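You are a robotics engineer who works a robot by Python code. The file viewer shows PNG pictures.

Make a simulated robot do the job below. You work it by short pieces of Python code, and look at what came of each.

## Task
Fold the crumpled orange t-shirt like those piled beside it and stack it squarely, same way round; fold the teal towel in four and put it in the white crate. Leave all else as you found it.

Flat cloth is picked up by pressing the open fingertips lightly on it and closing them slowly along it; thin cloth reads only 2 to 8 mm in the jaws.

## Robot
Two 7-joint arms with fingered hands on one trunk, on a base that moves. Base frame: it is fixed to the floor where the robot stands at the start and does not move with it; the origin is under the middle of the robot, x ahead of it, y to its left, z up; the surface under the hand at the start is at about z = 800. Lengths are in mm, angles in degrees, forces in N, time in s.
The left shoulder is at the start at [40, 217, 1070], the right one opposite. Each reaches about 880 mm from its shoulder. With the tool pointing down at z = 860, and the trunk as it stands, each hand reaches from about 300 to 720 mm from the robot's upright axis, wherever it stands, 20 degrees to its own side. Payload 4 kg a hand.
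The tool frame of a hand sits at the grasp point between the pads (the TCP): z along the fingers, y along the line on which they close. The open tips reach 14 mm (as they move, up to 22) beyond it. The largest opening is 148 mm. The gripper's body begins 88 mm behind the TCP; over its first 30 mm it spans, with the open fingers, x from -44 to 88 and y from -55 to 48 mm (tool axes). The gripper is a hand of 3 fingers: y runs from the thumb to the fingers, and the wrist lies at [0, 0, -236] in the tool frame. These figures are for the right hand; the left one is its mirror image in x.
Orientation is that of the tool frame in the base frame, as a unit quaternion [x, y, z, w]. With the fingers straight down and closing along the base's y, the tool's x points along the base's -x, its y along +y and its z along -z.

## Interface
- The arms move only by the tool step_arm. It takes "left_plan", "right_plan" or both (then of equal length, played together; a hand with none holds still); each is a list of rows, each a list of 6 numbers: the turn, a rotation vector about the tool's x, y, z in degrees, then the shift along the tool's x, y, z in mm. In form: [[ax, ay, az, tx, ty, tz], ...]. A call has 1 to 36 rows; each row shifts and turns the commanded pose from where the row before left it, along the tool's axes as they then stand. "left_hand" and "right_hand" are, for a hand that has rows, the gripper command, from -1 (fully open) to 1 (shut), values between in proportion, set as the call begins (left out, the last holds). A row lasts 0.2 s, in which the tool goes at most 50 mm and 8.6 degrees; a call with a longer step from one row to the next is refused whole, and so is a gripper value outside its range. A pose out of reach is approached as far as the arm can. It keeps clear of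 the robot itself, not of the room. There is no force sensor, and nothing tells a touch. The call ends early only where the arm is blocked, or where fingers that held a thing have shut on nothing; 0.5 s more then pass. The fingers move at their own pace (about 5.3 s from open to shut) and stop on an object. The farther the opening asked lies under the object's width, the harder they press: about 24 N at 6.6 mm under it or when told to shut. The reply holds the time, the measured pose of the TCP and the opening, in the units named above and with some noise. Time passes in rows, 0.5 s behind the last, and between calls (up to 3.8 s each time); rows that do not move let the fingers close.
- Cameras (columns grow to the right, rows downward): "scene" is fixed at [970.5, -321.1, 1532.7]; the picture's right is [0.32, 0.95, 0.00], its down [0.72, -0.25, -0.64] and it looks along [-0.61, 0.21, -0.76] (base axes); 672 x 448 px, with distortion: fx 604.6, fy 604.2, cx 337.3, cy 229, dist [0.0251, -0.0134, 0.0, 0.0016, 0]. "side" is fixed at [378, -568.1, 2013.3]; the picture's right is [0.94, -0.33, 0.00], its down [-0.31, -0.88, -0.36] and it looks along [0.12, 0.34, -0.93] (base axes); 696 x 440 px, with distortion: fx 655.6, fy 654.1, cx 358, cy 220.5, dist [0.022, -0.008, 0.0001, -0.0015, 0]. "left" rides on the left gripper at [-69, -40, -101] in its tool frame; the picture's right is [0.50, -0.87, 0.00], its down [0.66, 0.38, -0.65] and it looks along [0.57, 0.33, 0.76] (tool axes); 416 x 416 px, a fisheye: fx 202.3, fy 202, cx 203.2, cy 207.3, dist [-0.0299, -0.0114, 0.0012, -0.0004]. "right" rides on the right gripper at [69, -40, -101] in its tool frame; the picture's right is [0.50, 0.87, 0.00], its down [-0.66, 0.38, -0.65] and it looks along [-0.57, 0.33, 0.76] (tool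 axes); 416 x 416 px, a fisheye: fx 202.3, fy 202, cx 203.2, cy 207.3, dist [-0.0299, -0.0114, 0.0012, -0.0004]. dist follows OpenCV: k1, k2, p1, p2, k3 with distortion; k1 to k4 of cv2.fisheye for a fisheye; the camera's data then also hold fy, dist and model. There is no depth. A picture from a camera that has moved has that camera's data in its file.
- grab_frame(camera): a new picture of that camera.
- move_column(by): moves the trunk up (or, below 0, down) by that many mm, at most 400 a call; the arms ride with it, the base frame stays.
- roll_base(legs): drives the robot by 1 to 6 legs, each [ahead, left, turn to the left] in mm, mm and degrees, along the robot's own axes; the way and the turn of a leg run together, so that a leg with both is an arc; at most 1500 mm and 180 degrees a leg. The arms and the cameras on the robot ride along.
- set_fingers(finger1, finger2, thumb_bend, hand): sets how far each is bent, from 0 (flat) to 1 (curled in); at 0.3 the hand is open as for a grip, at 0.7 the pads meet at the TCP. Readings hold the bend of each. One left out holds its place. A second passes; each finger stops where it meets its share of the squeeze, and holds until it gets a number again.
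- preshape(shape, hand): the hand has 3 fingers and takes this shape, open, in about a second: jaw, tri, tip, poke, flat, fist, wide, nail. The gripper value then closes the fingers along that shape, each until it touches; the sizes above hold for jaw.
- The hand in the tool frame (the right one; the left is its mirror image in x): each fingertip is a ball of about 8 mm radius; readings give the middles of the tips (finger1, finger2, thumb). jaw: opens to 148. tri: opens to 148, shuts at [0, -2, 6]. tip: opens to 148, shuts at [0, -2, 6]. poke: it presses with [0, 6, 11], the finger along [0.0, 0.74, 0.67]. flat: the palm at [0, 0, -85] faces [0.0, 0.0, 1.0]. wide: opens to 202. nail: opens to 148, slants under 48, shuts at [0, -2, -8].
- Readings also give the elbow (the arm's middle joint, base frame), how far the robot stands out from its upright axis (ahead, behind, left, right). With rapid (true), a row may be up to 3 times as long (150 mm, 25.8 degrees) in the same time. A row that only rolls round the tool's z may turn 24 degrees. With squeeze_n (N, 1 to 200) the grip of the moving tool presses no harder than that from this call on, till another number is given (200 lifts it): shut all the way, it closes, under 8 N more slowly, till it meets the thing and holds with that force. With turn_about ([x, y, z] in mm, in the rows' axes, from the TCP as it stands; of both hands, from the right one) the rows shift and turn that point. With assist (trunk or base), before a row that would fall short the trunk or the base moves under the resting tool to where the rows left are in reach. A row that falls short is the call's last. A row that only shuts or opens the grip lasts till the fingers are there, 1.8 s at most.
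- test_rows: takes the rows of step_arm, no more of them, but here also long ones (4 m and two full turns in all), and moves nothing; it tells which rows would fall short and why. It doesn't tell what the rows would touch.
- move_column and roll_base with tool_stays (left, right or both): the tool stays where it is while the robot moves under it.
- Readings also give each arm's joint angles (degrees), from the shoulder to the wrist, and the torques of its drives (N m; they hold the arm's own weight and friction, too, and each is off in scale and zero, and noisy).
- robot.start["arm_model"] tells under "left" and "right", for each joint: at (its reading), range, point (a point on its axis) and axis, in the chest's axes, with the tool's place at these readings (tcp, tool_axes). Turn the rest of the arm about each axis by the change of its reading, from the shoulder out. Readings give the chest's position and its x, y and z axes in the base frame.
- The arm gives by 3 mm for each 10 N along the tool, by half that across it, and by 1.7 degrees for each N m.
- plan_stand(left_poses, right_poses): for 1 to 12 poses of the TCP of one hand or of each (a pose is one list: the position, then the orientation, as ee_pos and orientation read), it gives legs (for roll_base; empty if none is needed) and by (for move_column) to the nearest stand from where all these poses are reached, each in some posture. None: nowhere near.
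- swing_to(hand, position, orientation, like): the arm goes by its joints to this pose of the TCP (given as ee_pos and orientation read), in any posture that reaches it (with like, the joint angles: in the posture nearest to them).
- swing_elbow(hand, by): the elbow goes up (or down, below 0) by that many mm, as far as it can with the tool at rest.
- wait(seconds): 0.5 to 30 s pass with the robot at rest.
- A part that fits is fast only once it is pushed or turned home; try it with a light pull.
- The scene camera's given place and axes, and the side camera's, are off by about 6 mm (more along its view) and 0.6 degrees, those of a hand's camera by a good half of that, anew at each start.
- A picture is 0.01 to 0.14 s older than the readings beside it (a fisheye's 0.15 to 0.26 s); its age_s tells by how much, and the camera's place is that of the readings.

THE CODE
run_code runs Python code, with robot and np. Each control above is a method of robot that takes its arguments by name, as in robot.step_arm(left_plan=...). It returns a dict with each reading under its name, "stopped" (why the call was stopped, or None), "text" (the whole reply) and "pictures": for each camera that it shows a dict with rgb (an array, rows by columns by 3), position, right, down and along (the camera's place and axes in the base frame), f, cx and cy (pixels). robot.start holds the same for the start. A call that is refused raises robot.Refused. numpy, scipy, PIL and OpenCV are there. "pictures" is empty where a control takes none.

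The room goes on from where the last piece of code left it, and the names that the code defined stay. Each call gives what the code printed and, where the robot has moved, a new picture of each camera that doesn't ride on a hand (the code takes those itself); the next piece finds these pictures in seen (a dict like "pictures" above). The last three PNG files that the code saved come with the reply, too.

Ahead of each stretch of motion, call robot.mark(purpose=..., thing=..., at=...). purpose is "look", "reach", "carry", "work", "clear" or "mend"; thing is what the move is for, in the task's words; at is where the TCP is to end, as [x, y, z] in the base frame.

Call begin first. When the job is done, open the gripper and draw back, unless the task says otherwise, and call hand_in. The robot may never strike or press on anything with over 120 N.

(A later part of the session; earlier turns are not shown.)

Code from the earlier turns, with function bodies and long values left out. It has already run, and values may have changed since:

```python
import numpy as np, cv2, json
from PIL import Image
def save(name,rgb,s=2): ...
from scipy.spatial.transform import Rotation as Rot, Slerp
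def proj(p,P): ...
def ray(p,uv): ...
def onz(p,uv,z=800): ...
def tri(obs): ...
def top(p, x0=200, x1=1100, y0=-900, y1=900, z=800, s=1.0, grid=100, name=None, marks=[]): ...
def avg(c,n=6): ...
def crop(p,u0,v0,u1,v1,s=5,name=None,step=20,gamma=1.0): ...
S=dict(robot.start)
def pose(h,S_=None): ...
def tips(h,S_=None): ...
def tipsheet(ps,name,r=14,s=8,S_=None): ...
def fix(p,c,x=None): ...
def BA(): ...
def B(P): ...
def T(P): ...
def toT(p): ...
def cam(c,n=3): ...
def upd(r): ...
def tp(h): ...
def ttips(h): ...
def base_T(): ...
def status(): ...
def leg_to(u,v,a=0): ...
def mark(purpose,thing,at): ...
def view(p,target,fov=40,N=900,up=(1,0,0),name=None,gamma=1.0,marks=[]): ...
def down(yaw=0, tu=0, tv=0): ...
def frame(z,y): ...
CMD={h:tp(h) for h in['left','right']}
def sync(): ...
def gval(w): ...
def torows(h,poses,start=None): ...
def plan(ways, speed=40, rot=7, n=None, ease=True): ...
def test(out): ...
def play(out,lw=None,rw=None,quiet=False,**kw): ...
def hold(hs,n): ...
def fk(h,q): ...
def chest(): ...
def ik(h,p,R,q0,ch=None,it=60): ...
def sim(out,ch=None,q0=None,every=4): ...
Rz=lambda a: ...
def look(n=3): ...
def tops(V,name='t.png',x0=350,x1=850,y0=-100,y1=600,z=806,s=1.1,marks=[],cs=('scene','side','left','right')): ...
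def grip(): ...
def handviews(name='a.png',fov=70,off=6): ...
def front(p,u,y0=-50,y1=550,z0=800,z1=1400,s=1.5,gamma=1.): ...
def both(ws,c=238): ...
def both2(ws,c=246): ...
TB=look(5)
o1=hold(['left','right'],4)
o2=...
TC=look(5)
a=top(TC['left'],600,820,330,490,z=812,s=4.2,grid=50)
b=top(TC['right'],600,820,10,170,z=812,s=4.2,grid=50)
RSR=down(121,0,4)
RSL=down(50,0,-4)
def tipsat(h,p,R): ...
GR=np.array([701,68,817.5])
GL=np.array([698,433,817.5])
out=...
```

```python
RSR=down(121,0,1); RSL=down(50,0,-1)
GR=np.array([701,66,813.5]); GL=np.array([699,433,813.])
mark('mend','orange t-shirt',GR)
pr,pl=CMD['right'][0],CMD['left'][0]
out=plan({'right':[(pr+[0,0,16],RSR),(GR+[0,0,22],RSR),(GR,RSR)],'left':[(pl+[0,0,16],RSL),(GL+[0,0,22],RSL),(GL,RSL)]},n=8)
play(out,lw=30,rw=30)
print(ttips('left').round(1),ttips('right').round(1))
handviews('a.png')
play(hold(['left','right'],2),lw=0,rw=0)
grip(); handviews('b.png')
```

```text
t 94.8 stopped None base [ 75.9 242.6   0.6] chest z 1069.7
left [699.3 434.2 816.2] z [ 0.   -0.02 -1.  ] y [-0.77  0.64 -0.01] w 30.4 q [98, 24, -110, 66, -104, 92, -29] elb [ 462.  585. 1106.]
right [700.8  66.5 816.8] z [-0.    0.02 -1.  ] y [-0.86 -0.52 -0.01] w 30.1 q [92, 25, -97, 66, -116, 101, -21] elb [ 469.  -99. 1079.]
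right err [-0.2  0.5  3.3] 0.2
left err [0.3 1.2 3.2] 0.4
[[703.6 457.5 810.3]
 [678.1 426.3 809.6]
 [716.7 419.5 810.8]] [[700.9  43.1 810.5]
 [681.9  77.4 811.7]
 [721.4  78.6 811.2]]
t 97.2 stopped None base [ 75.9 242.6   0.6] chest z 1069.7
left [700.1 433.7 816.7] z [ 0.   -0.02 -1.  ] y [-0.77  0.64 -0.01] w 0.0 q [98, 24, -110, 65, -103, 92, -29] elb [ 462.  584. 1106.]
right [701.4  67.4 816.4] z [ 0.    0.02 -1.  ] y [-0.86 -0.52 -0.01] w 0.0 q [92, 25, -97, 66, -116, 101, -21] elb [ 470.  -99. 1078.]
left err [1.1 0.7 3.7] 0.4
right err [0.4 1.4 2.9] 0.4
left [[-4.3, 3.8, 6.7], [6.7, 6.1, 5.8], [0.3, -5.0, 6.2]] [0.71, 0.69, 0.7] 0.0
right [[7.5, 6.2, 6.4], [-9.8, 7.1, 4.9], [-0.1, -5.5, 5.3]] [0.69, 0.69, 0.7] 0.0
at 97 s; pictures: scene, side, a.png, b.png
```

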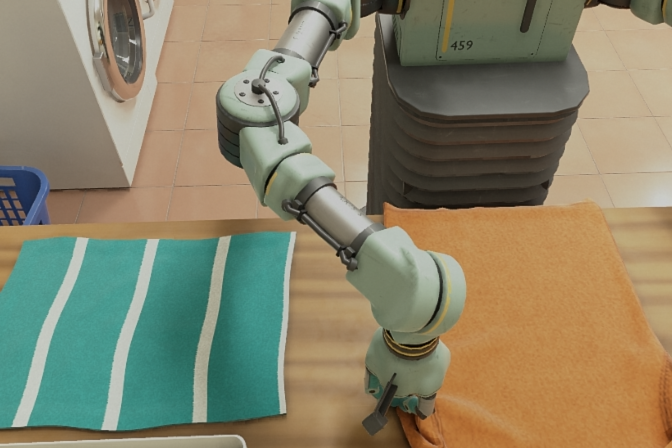

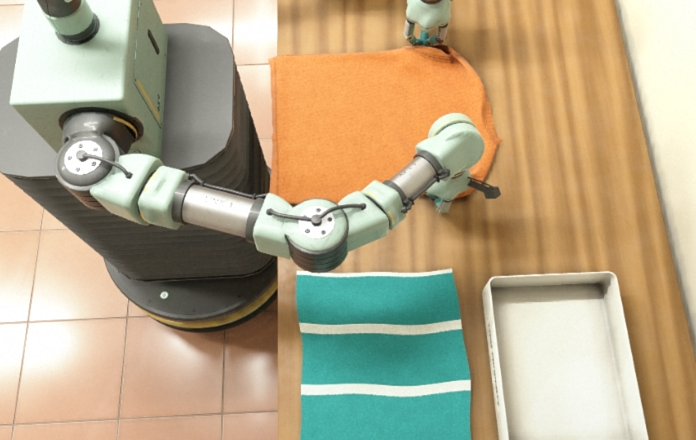

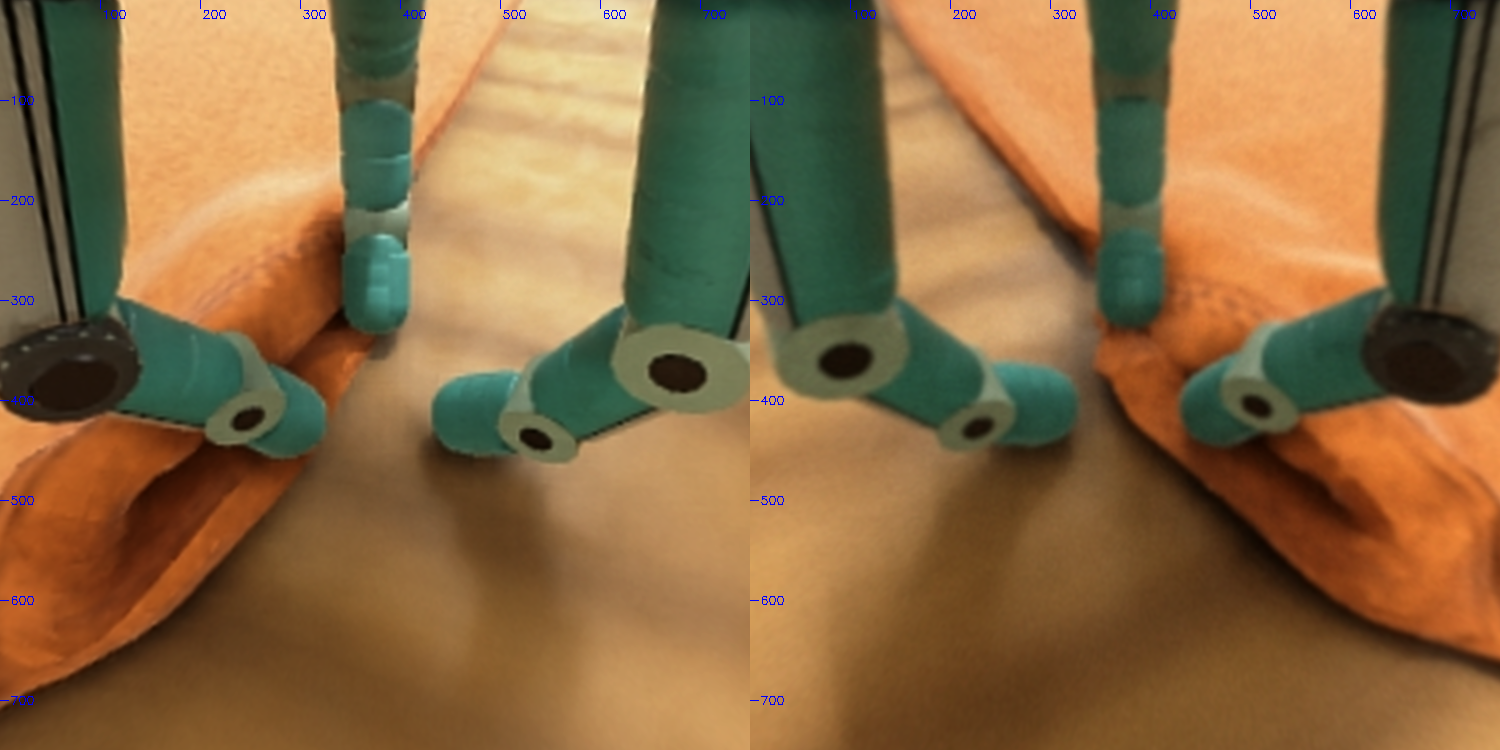

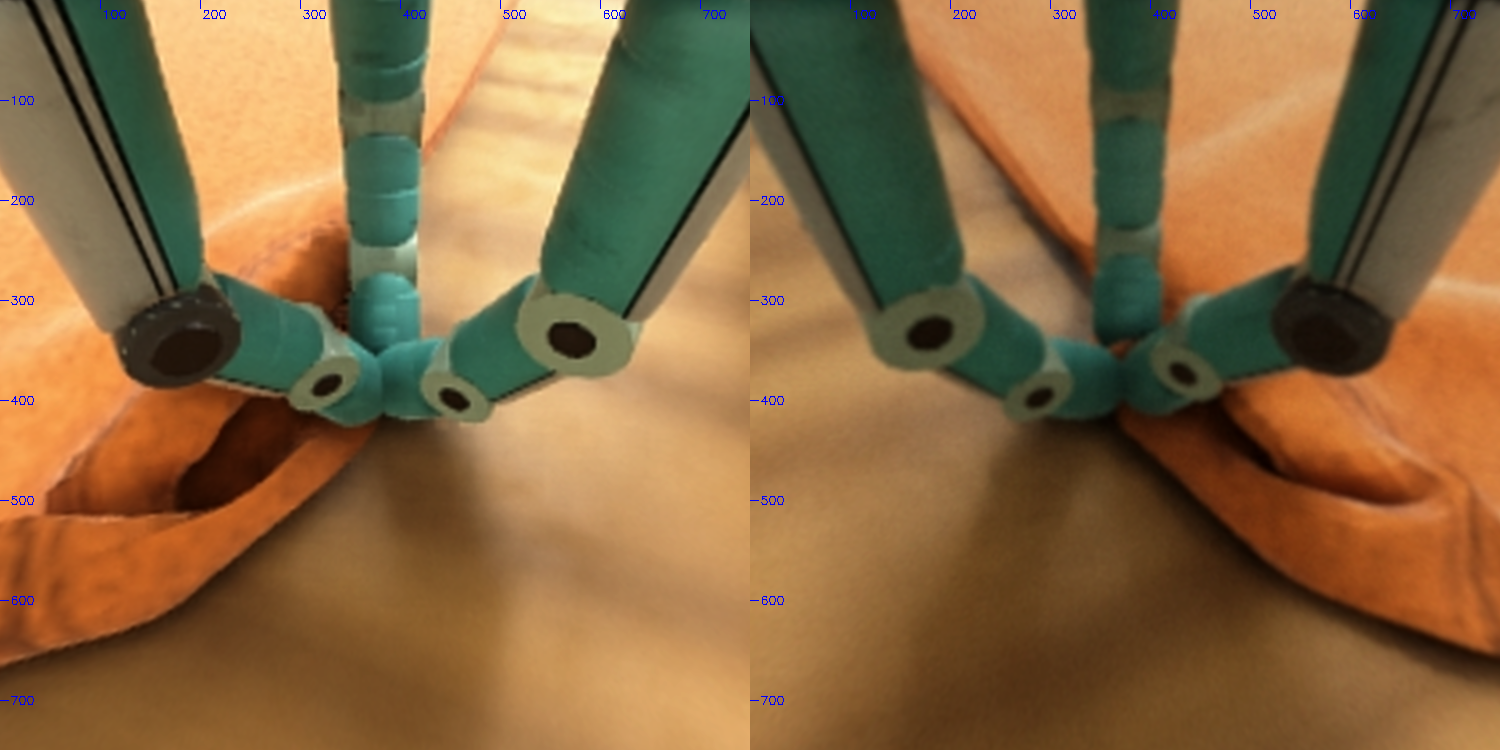

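```python
mark('work','orange t-shirt',[738,22,820])
out=plan({'right':[([716,40,819],RSR),([738,22,820],RSR)],'left':[([714,458,813],RSL),([734,474,813],RSL)]},speed=10)
play(out); grip(); handviews('a.png',fov=90)
TD=look(3); tops(TD,z=808,cs=('scene','side'))
```

```text
t 99.1 stopped None base [ 75.9 242.6   0.6] chest z 1069.7
left [734.4 475.3 816.6] z [ 0.   -0.02 -1.  ] y [-0.77  0.64 -0.01] w 0.0 q [96, 22, -111, 50, -101, 95, -43] elb [ 467.  570. 1097.]
right [738.4  22.1 820.4] z [-0.    0.02 -1.  ] y [-0.86 -0.52 -0.01] w 0.0 q [92, 23, -99, 50, -114, 102, -35] elb [ 474.  -84. 1080.]
right err [0.4 0.1 0.4] 0.2
left err [0.4 1.3 3.6] 0.4
left [[-4.3, 3.8, 6.7], [5.9, 7.2, 5.4], [0.3, -5.0, 6.2]] [0.71, 0.7, 0.7] 0.0
right [[7.8, 6.8, 7.2], [-9.6, 6.8, 5.4], [-0.1, -5.5, 5.3]] [0.69, 0.69, 0.7] 0.0
at 99 s; pictures: scene, side, a.png, t.png
```

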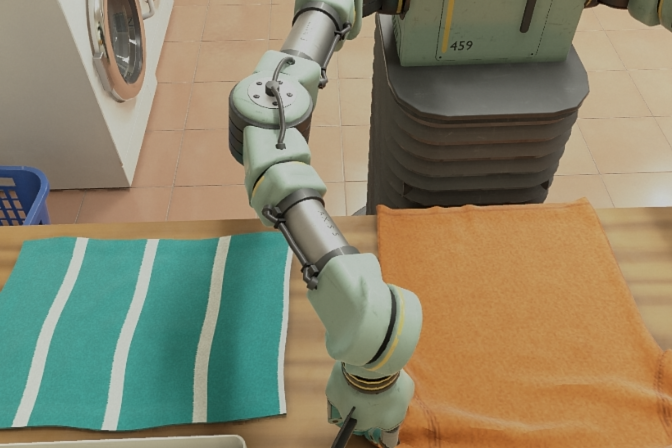

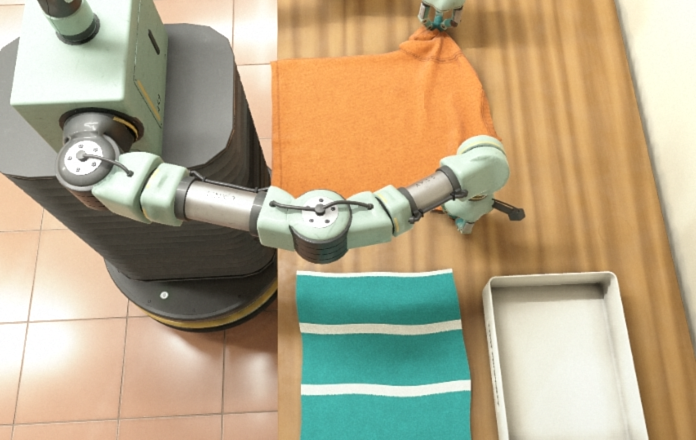

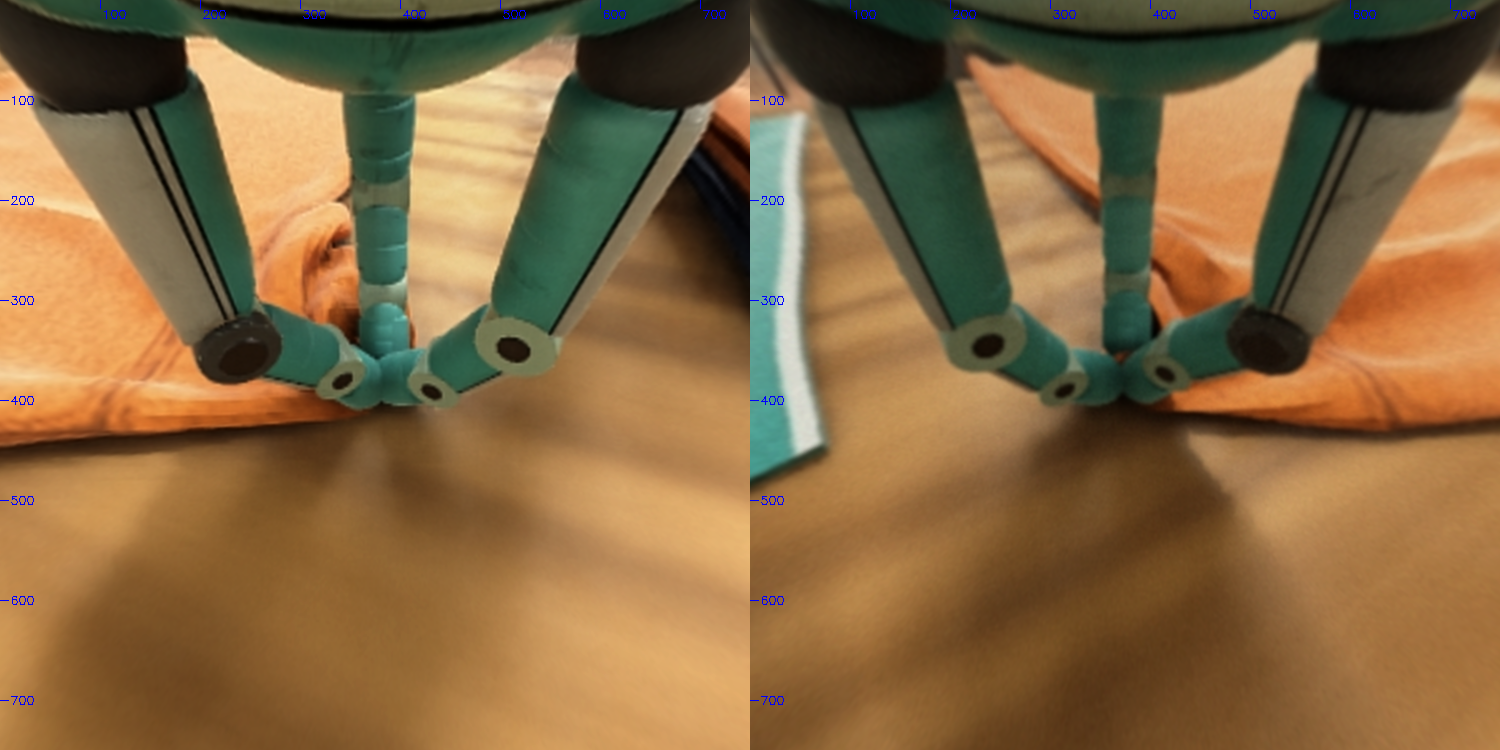

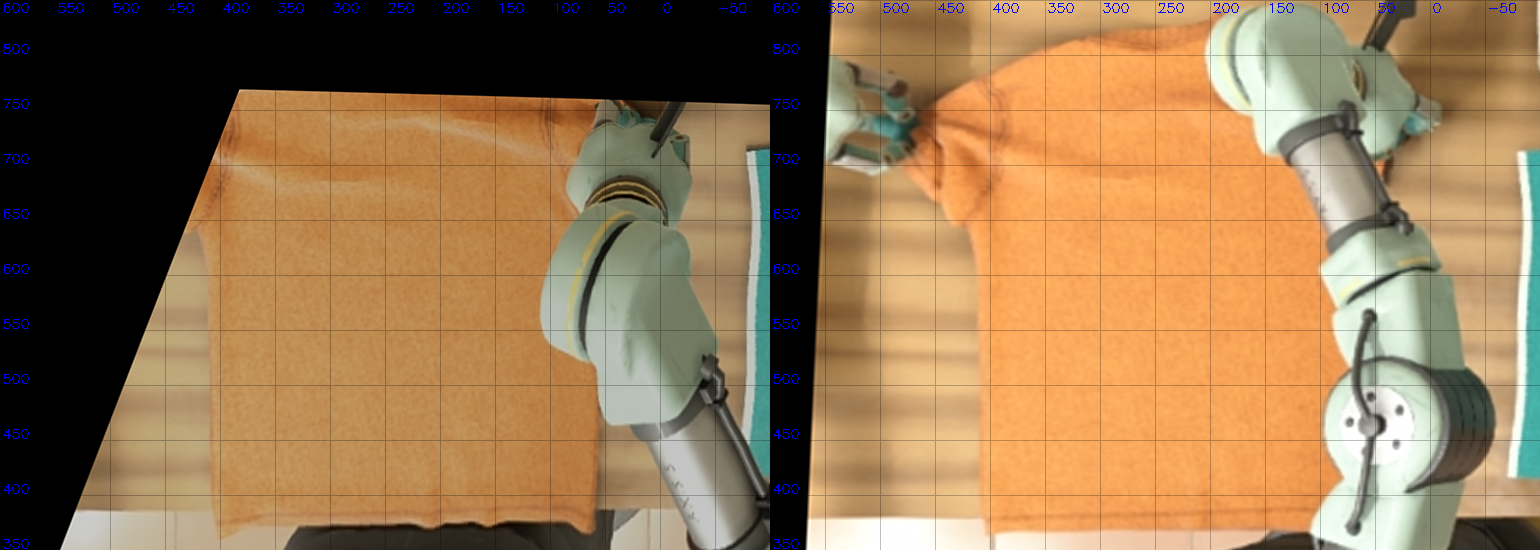

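```python
def segd(a,b,c,d):
    t=np.linspace(0,1,25)[:,None]; A=a+(b-a)*t; C=c+(d-c)*t
    return np.linalg.norm(A[:,None]-C[None],axis=-1).min()
def sim2(out,ch=None,q0=None,every=3):
    q={h:np.array((q0 or {}).get(h,S[h+'_joint angles']),float) for h in CMD}
    N=len(next(iter(out.values())))
    for i in range(N):
        K={};txt=''
        for h in CMD:
            p,R=out[h][i] if h in out else CMD[h]
            q[h],e,pts=ik(h,p,R,q[h],ch); K[h]=[pts[1],pts[3],pts[5],np.array(p)]
            txt+=' %s %s e%.0f elb %s'%(h[0],q[h].round().astype(int).tolist(),e,pts[3].round().astype(int).tolist())
        d=min((segd(K['left'][a],K['left'][a+1],K['right'][b],K['right'][b+1]),a,b) for a in range(3) for b in range(3))
        if i%every==every-1 or i==N-1: print(i,'d %.0f %d %d'%d,txt)
    return q
RHL=down(0)
GH=np.array([420,72,813.5])
pl=CMD['left'][0]
out=plan({'left':[(pl+[-3,2,45],RSL),([560,300,930],down(25)),(GH+[5,15,75],RHL),(GH,RHL)]},speed=40)
q=sim2(out); test(out);
```

```text
2 d 433 0 0  l [103, 23, -112, 56, -101, 100, -47] e0 elb [460, 578, 1138] r [92, 22, -99, 48, -114, 102, -36] e0 elb [476, -79, 1077]
5 d 378 2 2  l [110, 25, -108, 83, -102, 100, -33] e0 elb [445, 590, 1177] r [92, 22, -99, 48, -114, 102, -36] e0 elb [476, -79, 1077]
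8 d 318 2 1  l [111, 18, -102, 98, -101, 99, -21] e0 elb [454, 548, 1193] r [92, 22, -99, 48, -114, 102, -36] e0 elb [476, -79, 1077]
11 d 242 2 1  l [110, 4, -97, 101, -101, 97, -13] e0 elb [466, 456, 1191] r [92, 22, -99, 48, -114, 102, -36] e0 elb [476, -79, 1077]
14 d 151 2 0  l [108, -10, -97, 95, -102, 95, -14] e0 elb [460, 367, 1174] r [92, 22, -99, 48, -114, 102, -36] e0 elb [476, -79, 1077]
17 d 131 1 0  l [99, -15, -103, 93, -108, 89, -11] e0 elb [463, 339, 1119] r [92, 22, -99, 48, -114, 102, -36] e0 elb [476, -79, 1077]
18 rows: every row is in reach
left fingertips at the last pose, as now bent (base frame): [[430.0, -53.0, 807.0], [421.0, -47.0, 807.0], [423.0, -60.0, 807.0]]
at 99 s; pictures: scene, side
```

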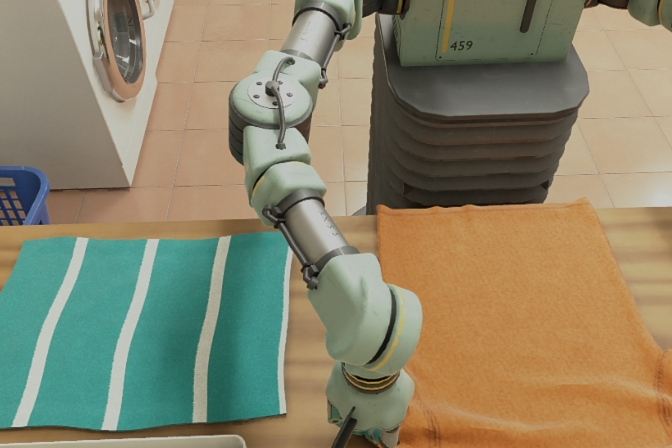

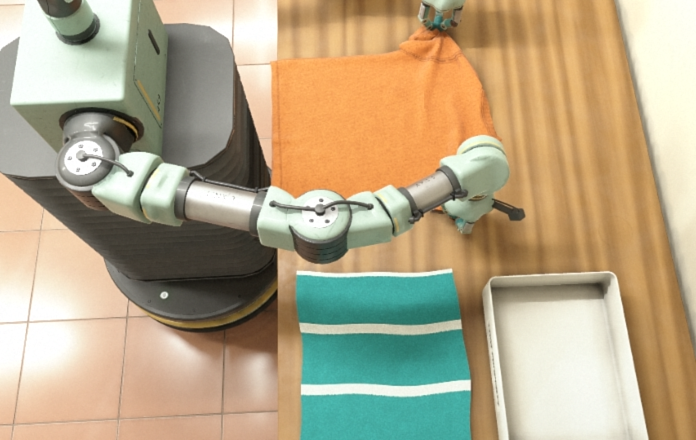

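```python
RHL=down(0,0,-6)
mark('reach','orange t-shirt',GH)
o=plan({'left':[(pl+[-3,2,45],RSL),([560,300,925],down(25,0,-8)),(GH+[3,14,65],down(0,0,-10))]},speed=38)
o={'left':[(pl+[0,0,4],RSL),(pl+[0,0,8],RSL)]+o['left']}
play(o,lw=38); grip()
TE=look(4); tops(TE,z=806,x0=330,x1=860)
```

```text
t 103.4 stopped None base [ 75.9 242.6   0.6] chest z 1069.7
left [423.8  86.  878.4] z [ 0.   -0.17 -0.98] y [-0.    0.98 -0.17] w 38.2 q [104, -5, -95, 104, -106, 85, -6] elb [ 472.  400. 1152.]
right [738.7  21.7 820. ] z [-0.    0.02 -1.  ] y [-0.86 -0.52 -0.01] w 0.0 q [92, 23, -99, 50, -114, 102, -35] elb [ 475.  -84. 1080.]
left err [ 0.8  0.  -0.1] 0.3
left [[-22.8, 13.8, 5.7], [23.0, 12.6, 5.4], [-0.4, -27.3, 5.0]] [0.6, 0.6, 0.6] 38.2
right [[7.8, 6.8, 7.2], [-9.6, 6.8, 5.4], [-0.1, -5.5, 5.3]] [0.69, 0.69, 0.7] 0.0
at 103 s; pictures: scene, side, t.png
```

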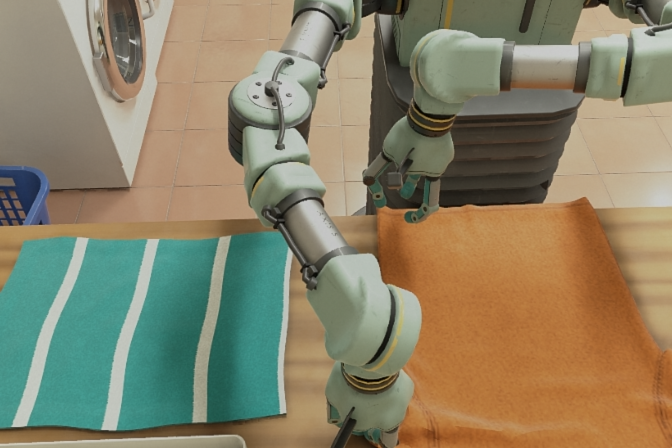

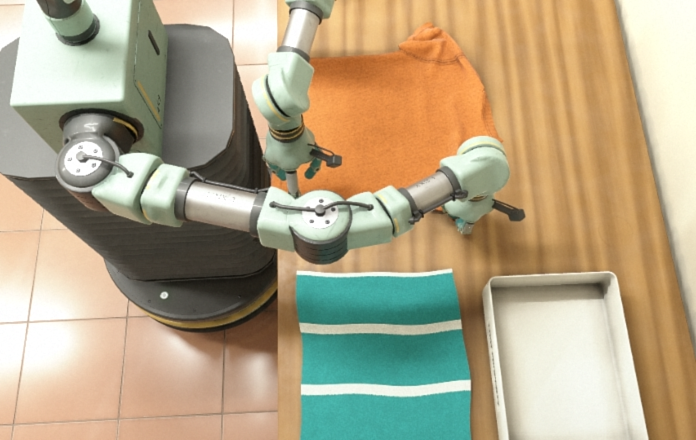

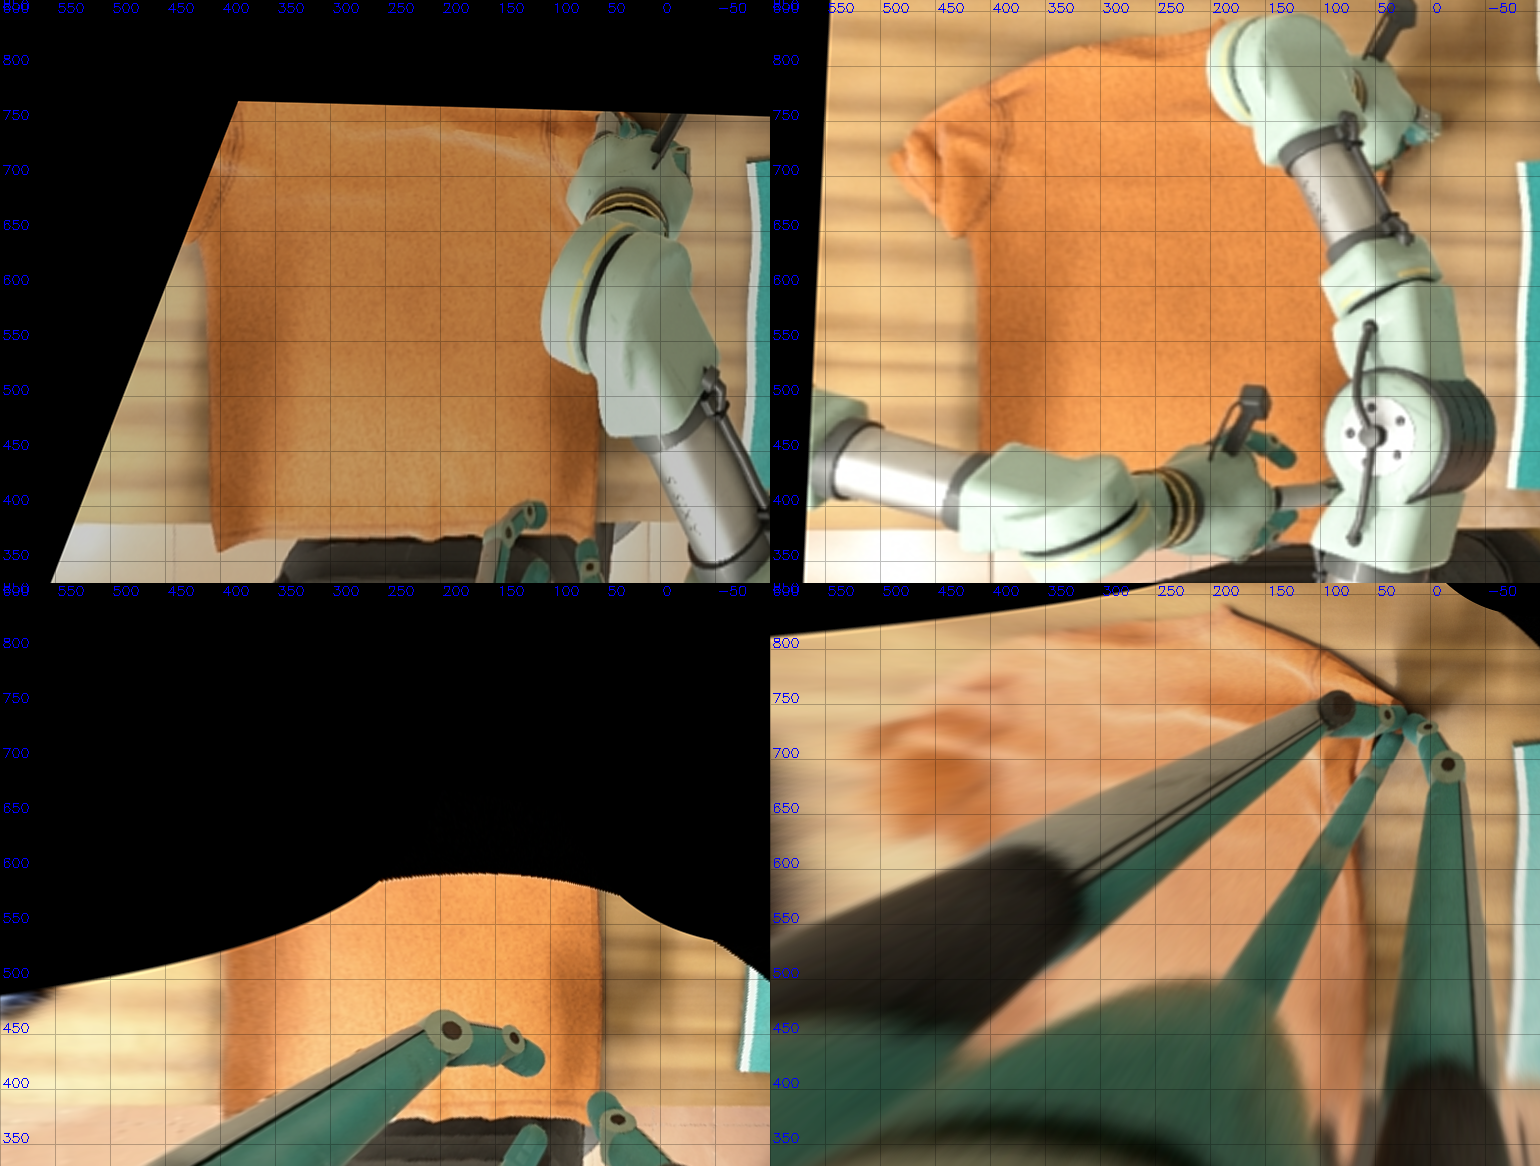

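```python
GH=np.array([418,69,813.]); RHL=down(0,0,-5)
def arc(p0,p1,hgt,Ra,Rb,N,lift0=0):
    p0=np.array(p0,float);p1=np.array(p1,float); sl=Slerp([0,1],Rot.concatenate([Ra,Rb])); res=[]
    w=np.ones(N); w[0]=w[-1]=.5; s=np.minimum(np.cumsum(w)/w.sum(),1)
    for f in s:
        a=.6*(1-np.cos(np.pi*f))/2+.4*f
        res.append((p0+(p1-p0)*a+[0,0,hgt*np.sin(np.pi*f)],sl(f)))
    return res
fold={'left':arc(GH+[0,0,4],[415,190,826],52,RHL,down(0,0,-28),16),'right':arc(CMD['right'][0],[730,266,830],108,RSR,down(115,18,3),16)}
o=plan({'left':[(GH,RHL)]},speed=22); n=len(o['left'])
full={'left':o['left']+fold['left'],'right':[CMD['right']]*n+fold['right']}
sim2(full,every=2); test(full);
```

```text
1 d 166 2 0  l [101, -8, -98, 102, -108, 84, -7] e0 elb [473, 383, 1137] r [92, 22, -99, 48, -114, 102, -36] e0 elb [477, -80, 1077]
3 d 151 1 0  l [99, -11, -101, 98, -109, 84, -6] e0 elb [471, 361, 1119] r [92, 22, -99, 48, -114, 102, -36] e0 elb [477, -80, 1077]
5 d 153 1 0  l [99, -11, -101, 99, -109, 84, -6] e0 elb [471, 362, 1120] r [93, 22, -99, 50, -114, 102, -35] e0 elb [476, -82, 1084]
7 d 176 2 0  l [100, -7, -99, 103, -109, 83, -5] e0 elb [475, 386, 1130] r [97, 22, -98, 54, -114, 104, -30] e0 elb [474, -81, 1109]
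9 d 194 2 0  l [101, -2, -96, 109, -109, 82, -3] e0 elb [479, 416, 1136] r [100, 20, -97, 57, -115, 105, -25] e0 elb [475, -70, 1129]
11 d 210 2 0  l [101, 3, -95, 114, -110, 80, -2] e0 elb [481, 449, 1136] r [102, 17, -96, 59, -116, 105, -19] e0 elb [478, -50, 1139]
13 d 224 2 0  l [100, 8, -94, 119, -112, 78, 0] e0 elb [481, 483, 1129] r [101, 13, -94, 60, -118, 103, -13] e0 elb [482, -27, 1139]
15 d 230 2 1  l [97, 13, -95, 124, -114, 75, 1] e0 elb [479, 516, 1115] r [99, 10, -93, 61, -120, 100, -5] e0 elb [486, -4, 1127]
17 d 227 2 1  l [94, 18, -96, 127, -118, 72, 1] e0 elb [475, 545, 1095] r [96, 7, -93, 62, -124, 96, 2] e0 elb [490, 15, 1105]
19 d 222 2 1  l [91, 22, -97, 130, -122, 69, 2] e0 elb [470, 568, 1071] r [91, 5, -94, 64, -128, 91, 9] e0 elb [492, 27, 1077]
20 d 221 2 1  l [90, 22, -98, 130, -123, 68, 2] e0 elb [468, 573, 1064] r [90, 5, -94, 64, -129, 90, 11] e0 elb [492, 29, 1069]
21 rows: every row is in reach
left fingertips at the last pose, as now bent (base frame): [[479.0, 62.0, 814.0], [434.0, 74.0, 814.0], [446.0, 34.0, 833.0]]
right fingertips at the last pose, as now bent (base frame): [[773.0, 32.0, 822.0], [771.0, 49.0, 822.0], [784.0, 41.0, 826.0]]
at 103 s; pictures: scene, side
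```

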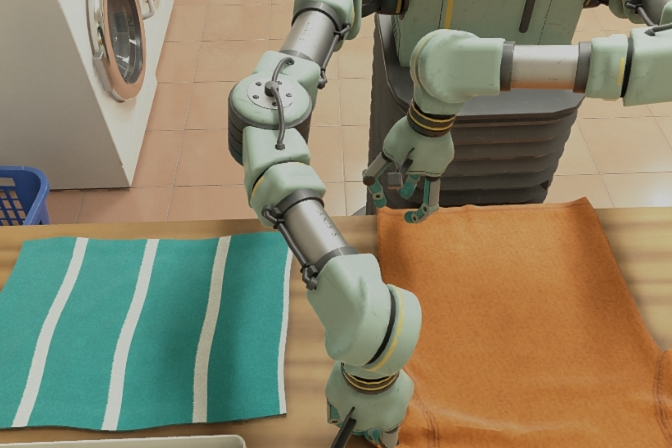

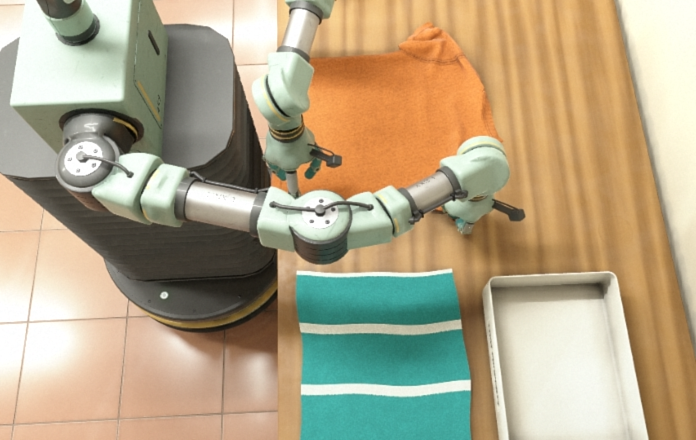

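```python
GH=np.array([418,69,814.]); RHL=down(0,0,-3)
mark('reach','orange t-shirt',GH)
play(plan({'left':[(GH+[0,3,25],RHL),(GH,RHL)]},speed=20))
play(hold(['left'],2),lw=0); grip(); handviews('a.png',fov=80)
```

```text
t 104.9 stopped None base [ 75.9 242.7   0.6] chest z 1069.8
left [418.8  68.9 816.5] z [ 0.   -0.04 -1.  ] y [-0.01  1.   -0.04] w 39.1 q [100, -14, -102, 96, -108, 86, -7] elb [ 465.  347. 1124.]
right [738.2  21.7 820.4] z [-0.    0.02 -1.  ] y [-0.86 -0.52 -0.01] w 0.0 q [92, 23, -99, 50, -114, 102, -35] elb [ 475.  -84. 1080.]
left err [ 0.8 -0.1  2.5] 0.5
t 107.4 stopped None base [ 75.9 242.6   0.6] chest z 1069.7
left [419.1  68.  816. ] z [ 0.   -0.05 -1.  ] y [-0.01  1.   -0.05] w 1.2 q [100, -14, -102, 96, -108, 86, -7] elb [ 465.  347. 1124.]
right [738.3  21.6 820.1] z [-0.    0.02 -1.  ] y [-0.86 -0.52 -0.01] w 0.0 q [92, 23, -99, 50, -114, 102, -35] elb [ 475.  -84. 1080.]
left err [ 1.1 -1.   2. ] 0.5
left [[-9.4, 5.5, 5.0], [9.1, 6.7, 4.9], [-0.1, -5.7, 6.0]] [0.69, 0.69, 0.7] 1.2
right [[7.8, 6.8, 7.2], [-9.6, 6.8, 5.4], [-0.1, -5.5, 5.3]] [0.69, 0.69, 0.7] 0.0
at 107 s; pictures: scene, side, a.png
```

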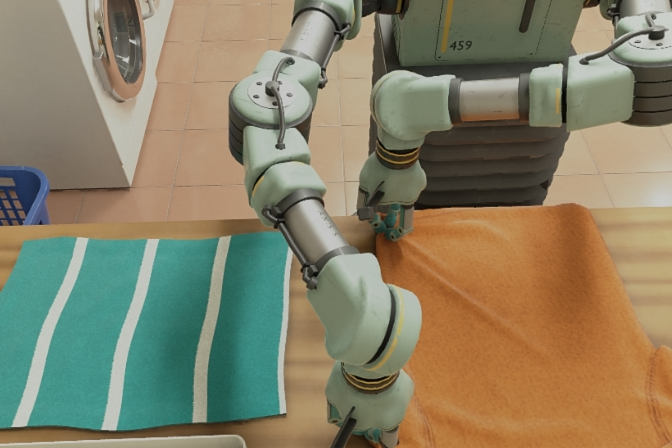

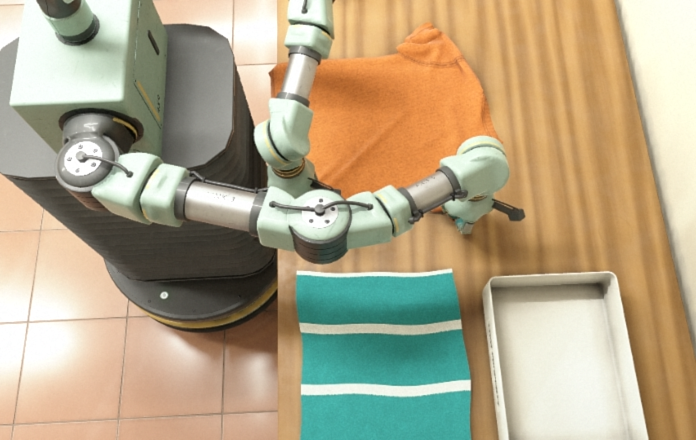

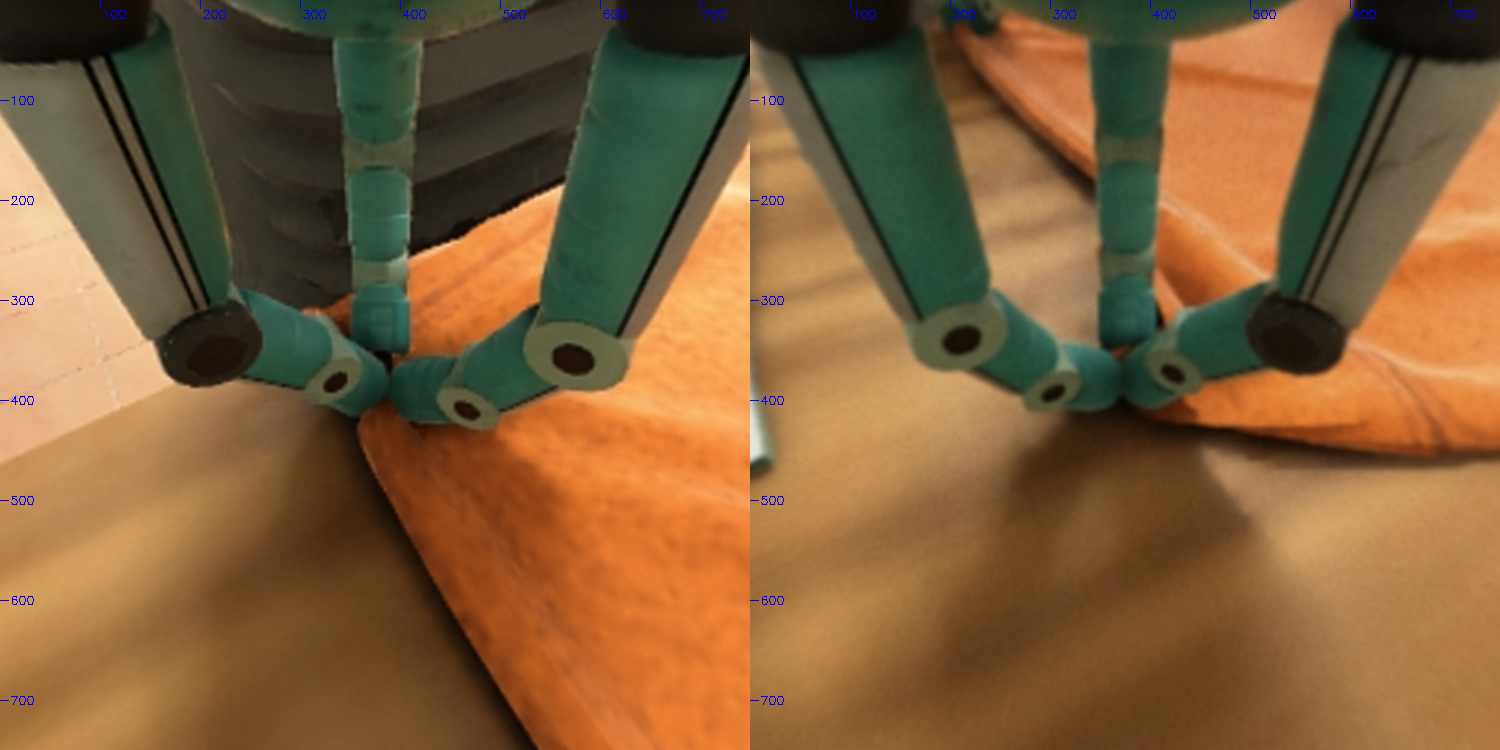

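```python
TF=look(4); tops(TF,z=806,x0=330,x1=860)
```

```text
at 107 s; pictures: t.png
```

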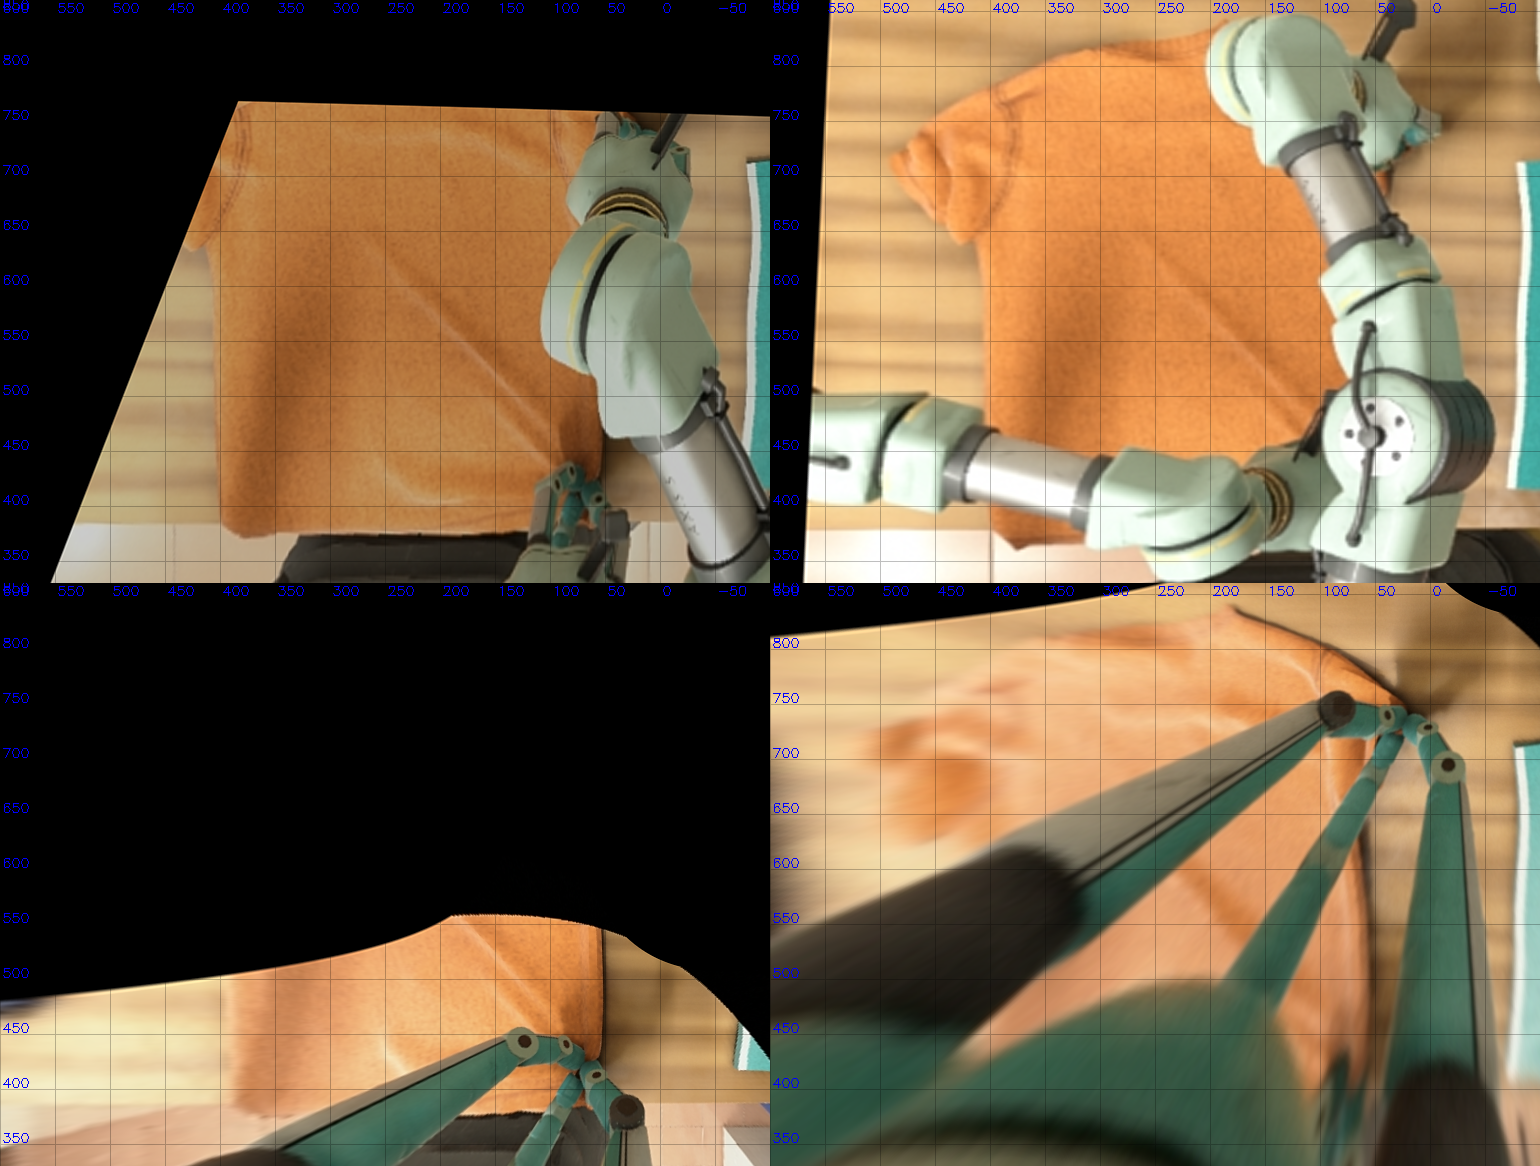

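```python
mark('work','orange t-shirt',[732,263,830])
fold={'left':arc(GH+[0,0,5],[424,180,828],48,RHL,down(0,0,-28),18),'right':arc(CMD['right'][0],[732,263,831],105,RSR,down(115,18,3),18)}
play(fold); grip()
TG=look(4); tops(TG,z=810,x0=330,x1=860)
```

```text
t 111.7 stopped None base [ 75.9 242.6   0.6] chest z 1068.7
left [424.8 180.7 828.2] z [ 0.   -0.47 -0.88] y [-0.    0.88 -0.47] w 0.9 q [90, 21, -97, 128, -122, 68, 2] elb [ 470.  563. 1069.]
right [731.8 263.2 831.5] z [ 0.31  0.05 -0.95] y [-0.86 -0.42 -0.3 ] w 0.0 q [91, 6, -94, 65, -129, 90, 11] elb [ 491.   25. 1073.]
left err [0.8 0.7 0.2] 0.3
right err [-0.2  0.2  0.5] 0.4
left [[-9.2, 7.0, 4.7], [9.1, 6.7, 4.9], [-0.1, -5.7, 6.0]] [0.69, 0.69, 0.7] 0.9
right [[6.8, 5.9, 7.2], [-9.1, 6.2, 4.7], [-0.1, -5.5, 5.3]] [0.69, 0.69, 0.7] 0.0
at 112 s; pictures: scene, side, t.png
```

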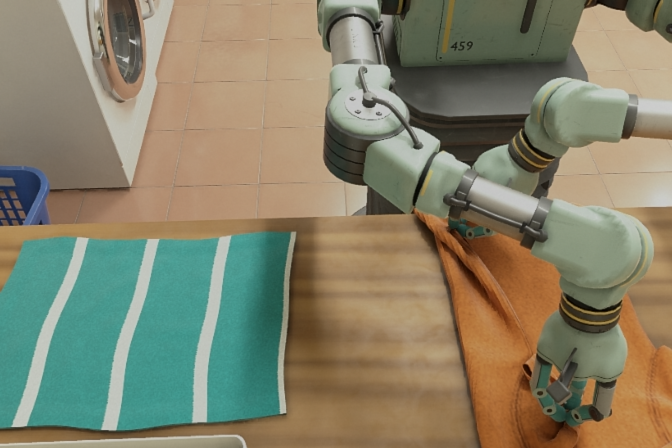

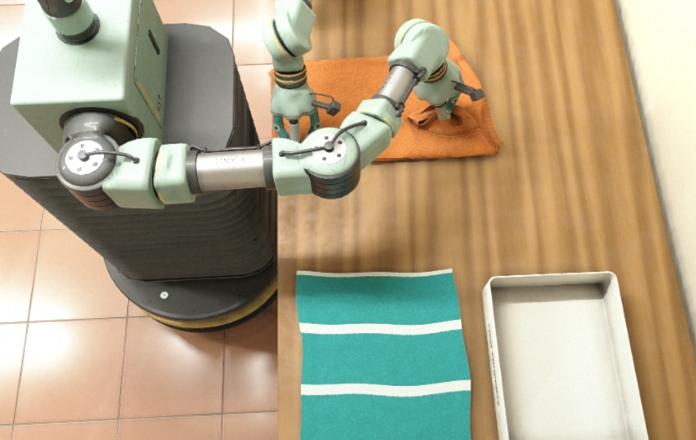

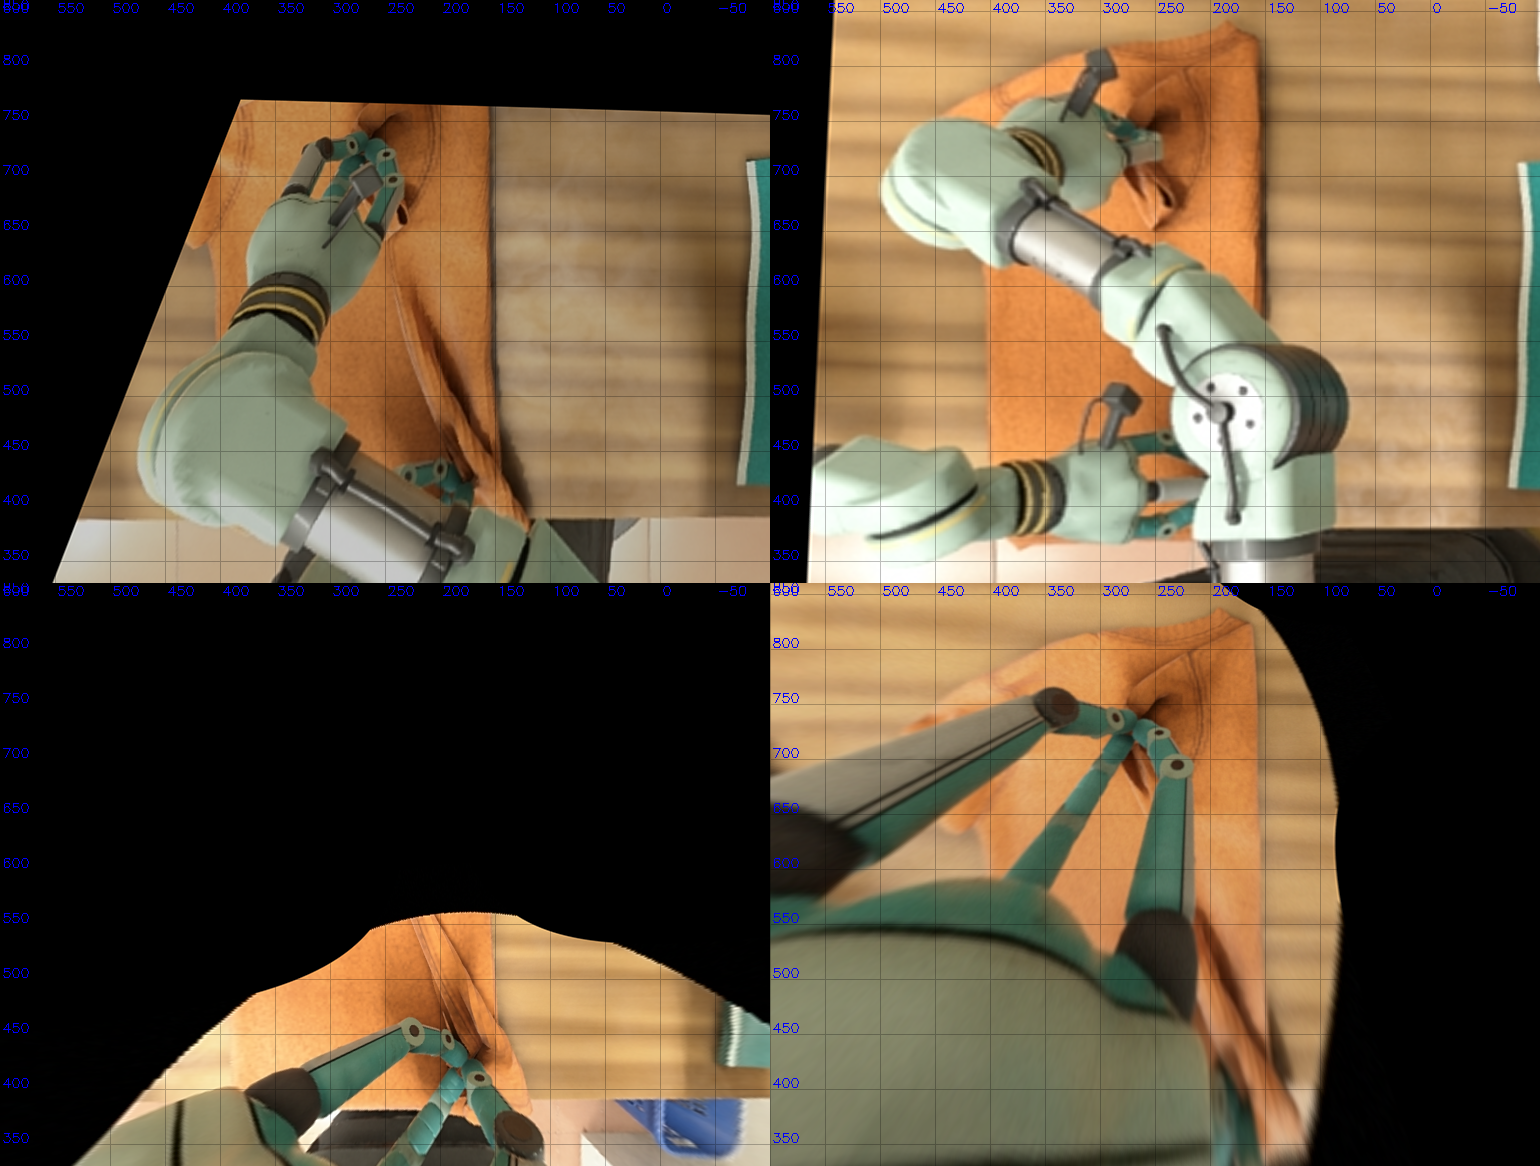

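```python
crop(TG['scene'],400,180,620,440,4,'a.png',gamma=.7)
view(TG['left'],[430,170,815],fov=70,up=(1,0,0),name='b.png',gamma=1.5)
view(TG['right'],[700,240,815],fov=70,up=(1,0,0),name='c.png',gamma=1.3);
```

```text
at 112 s; pictures: a.png, b.png, c.png
```

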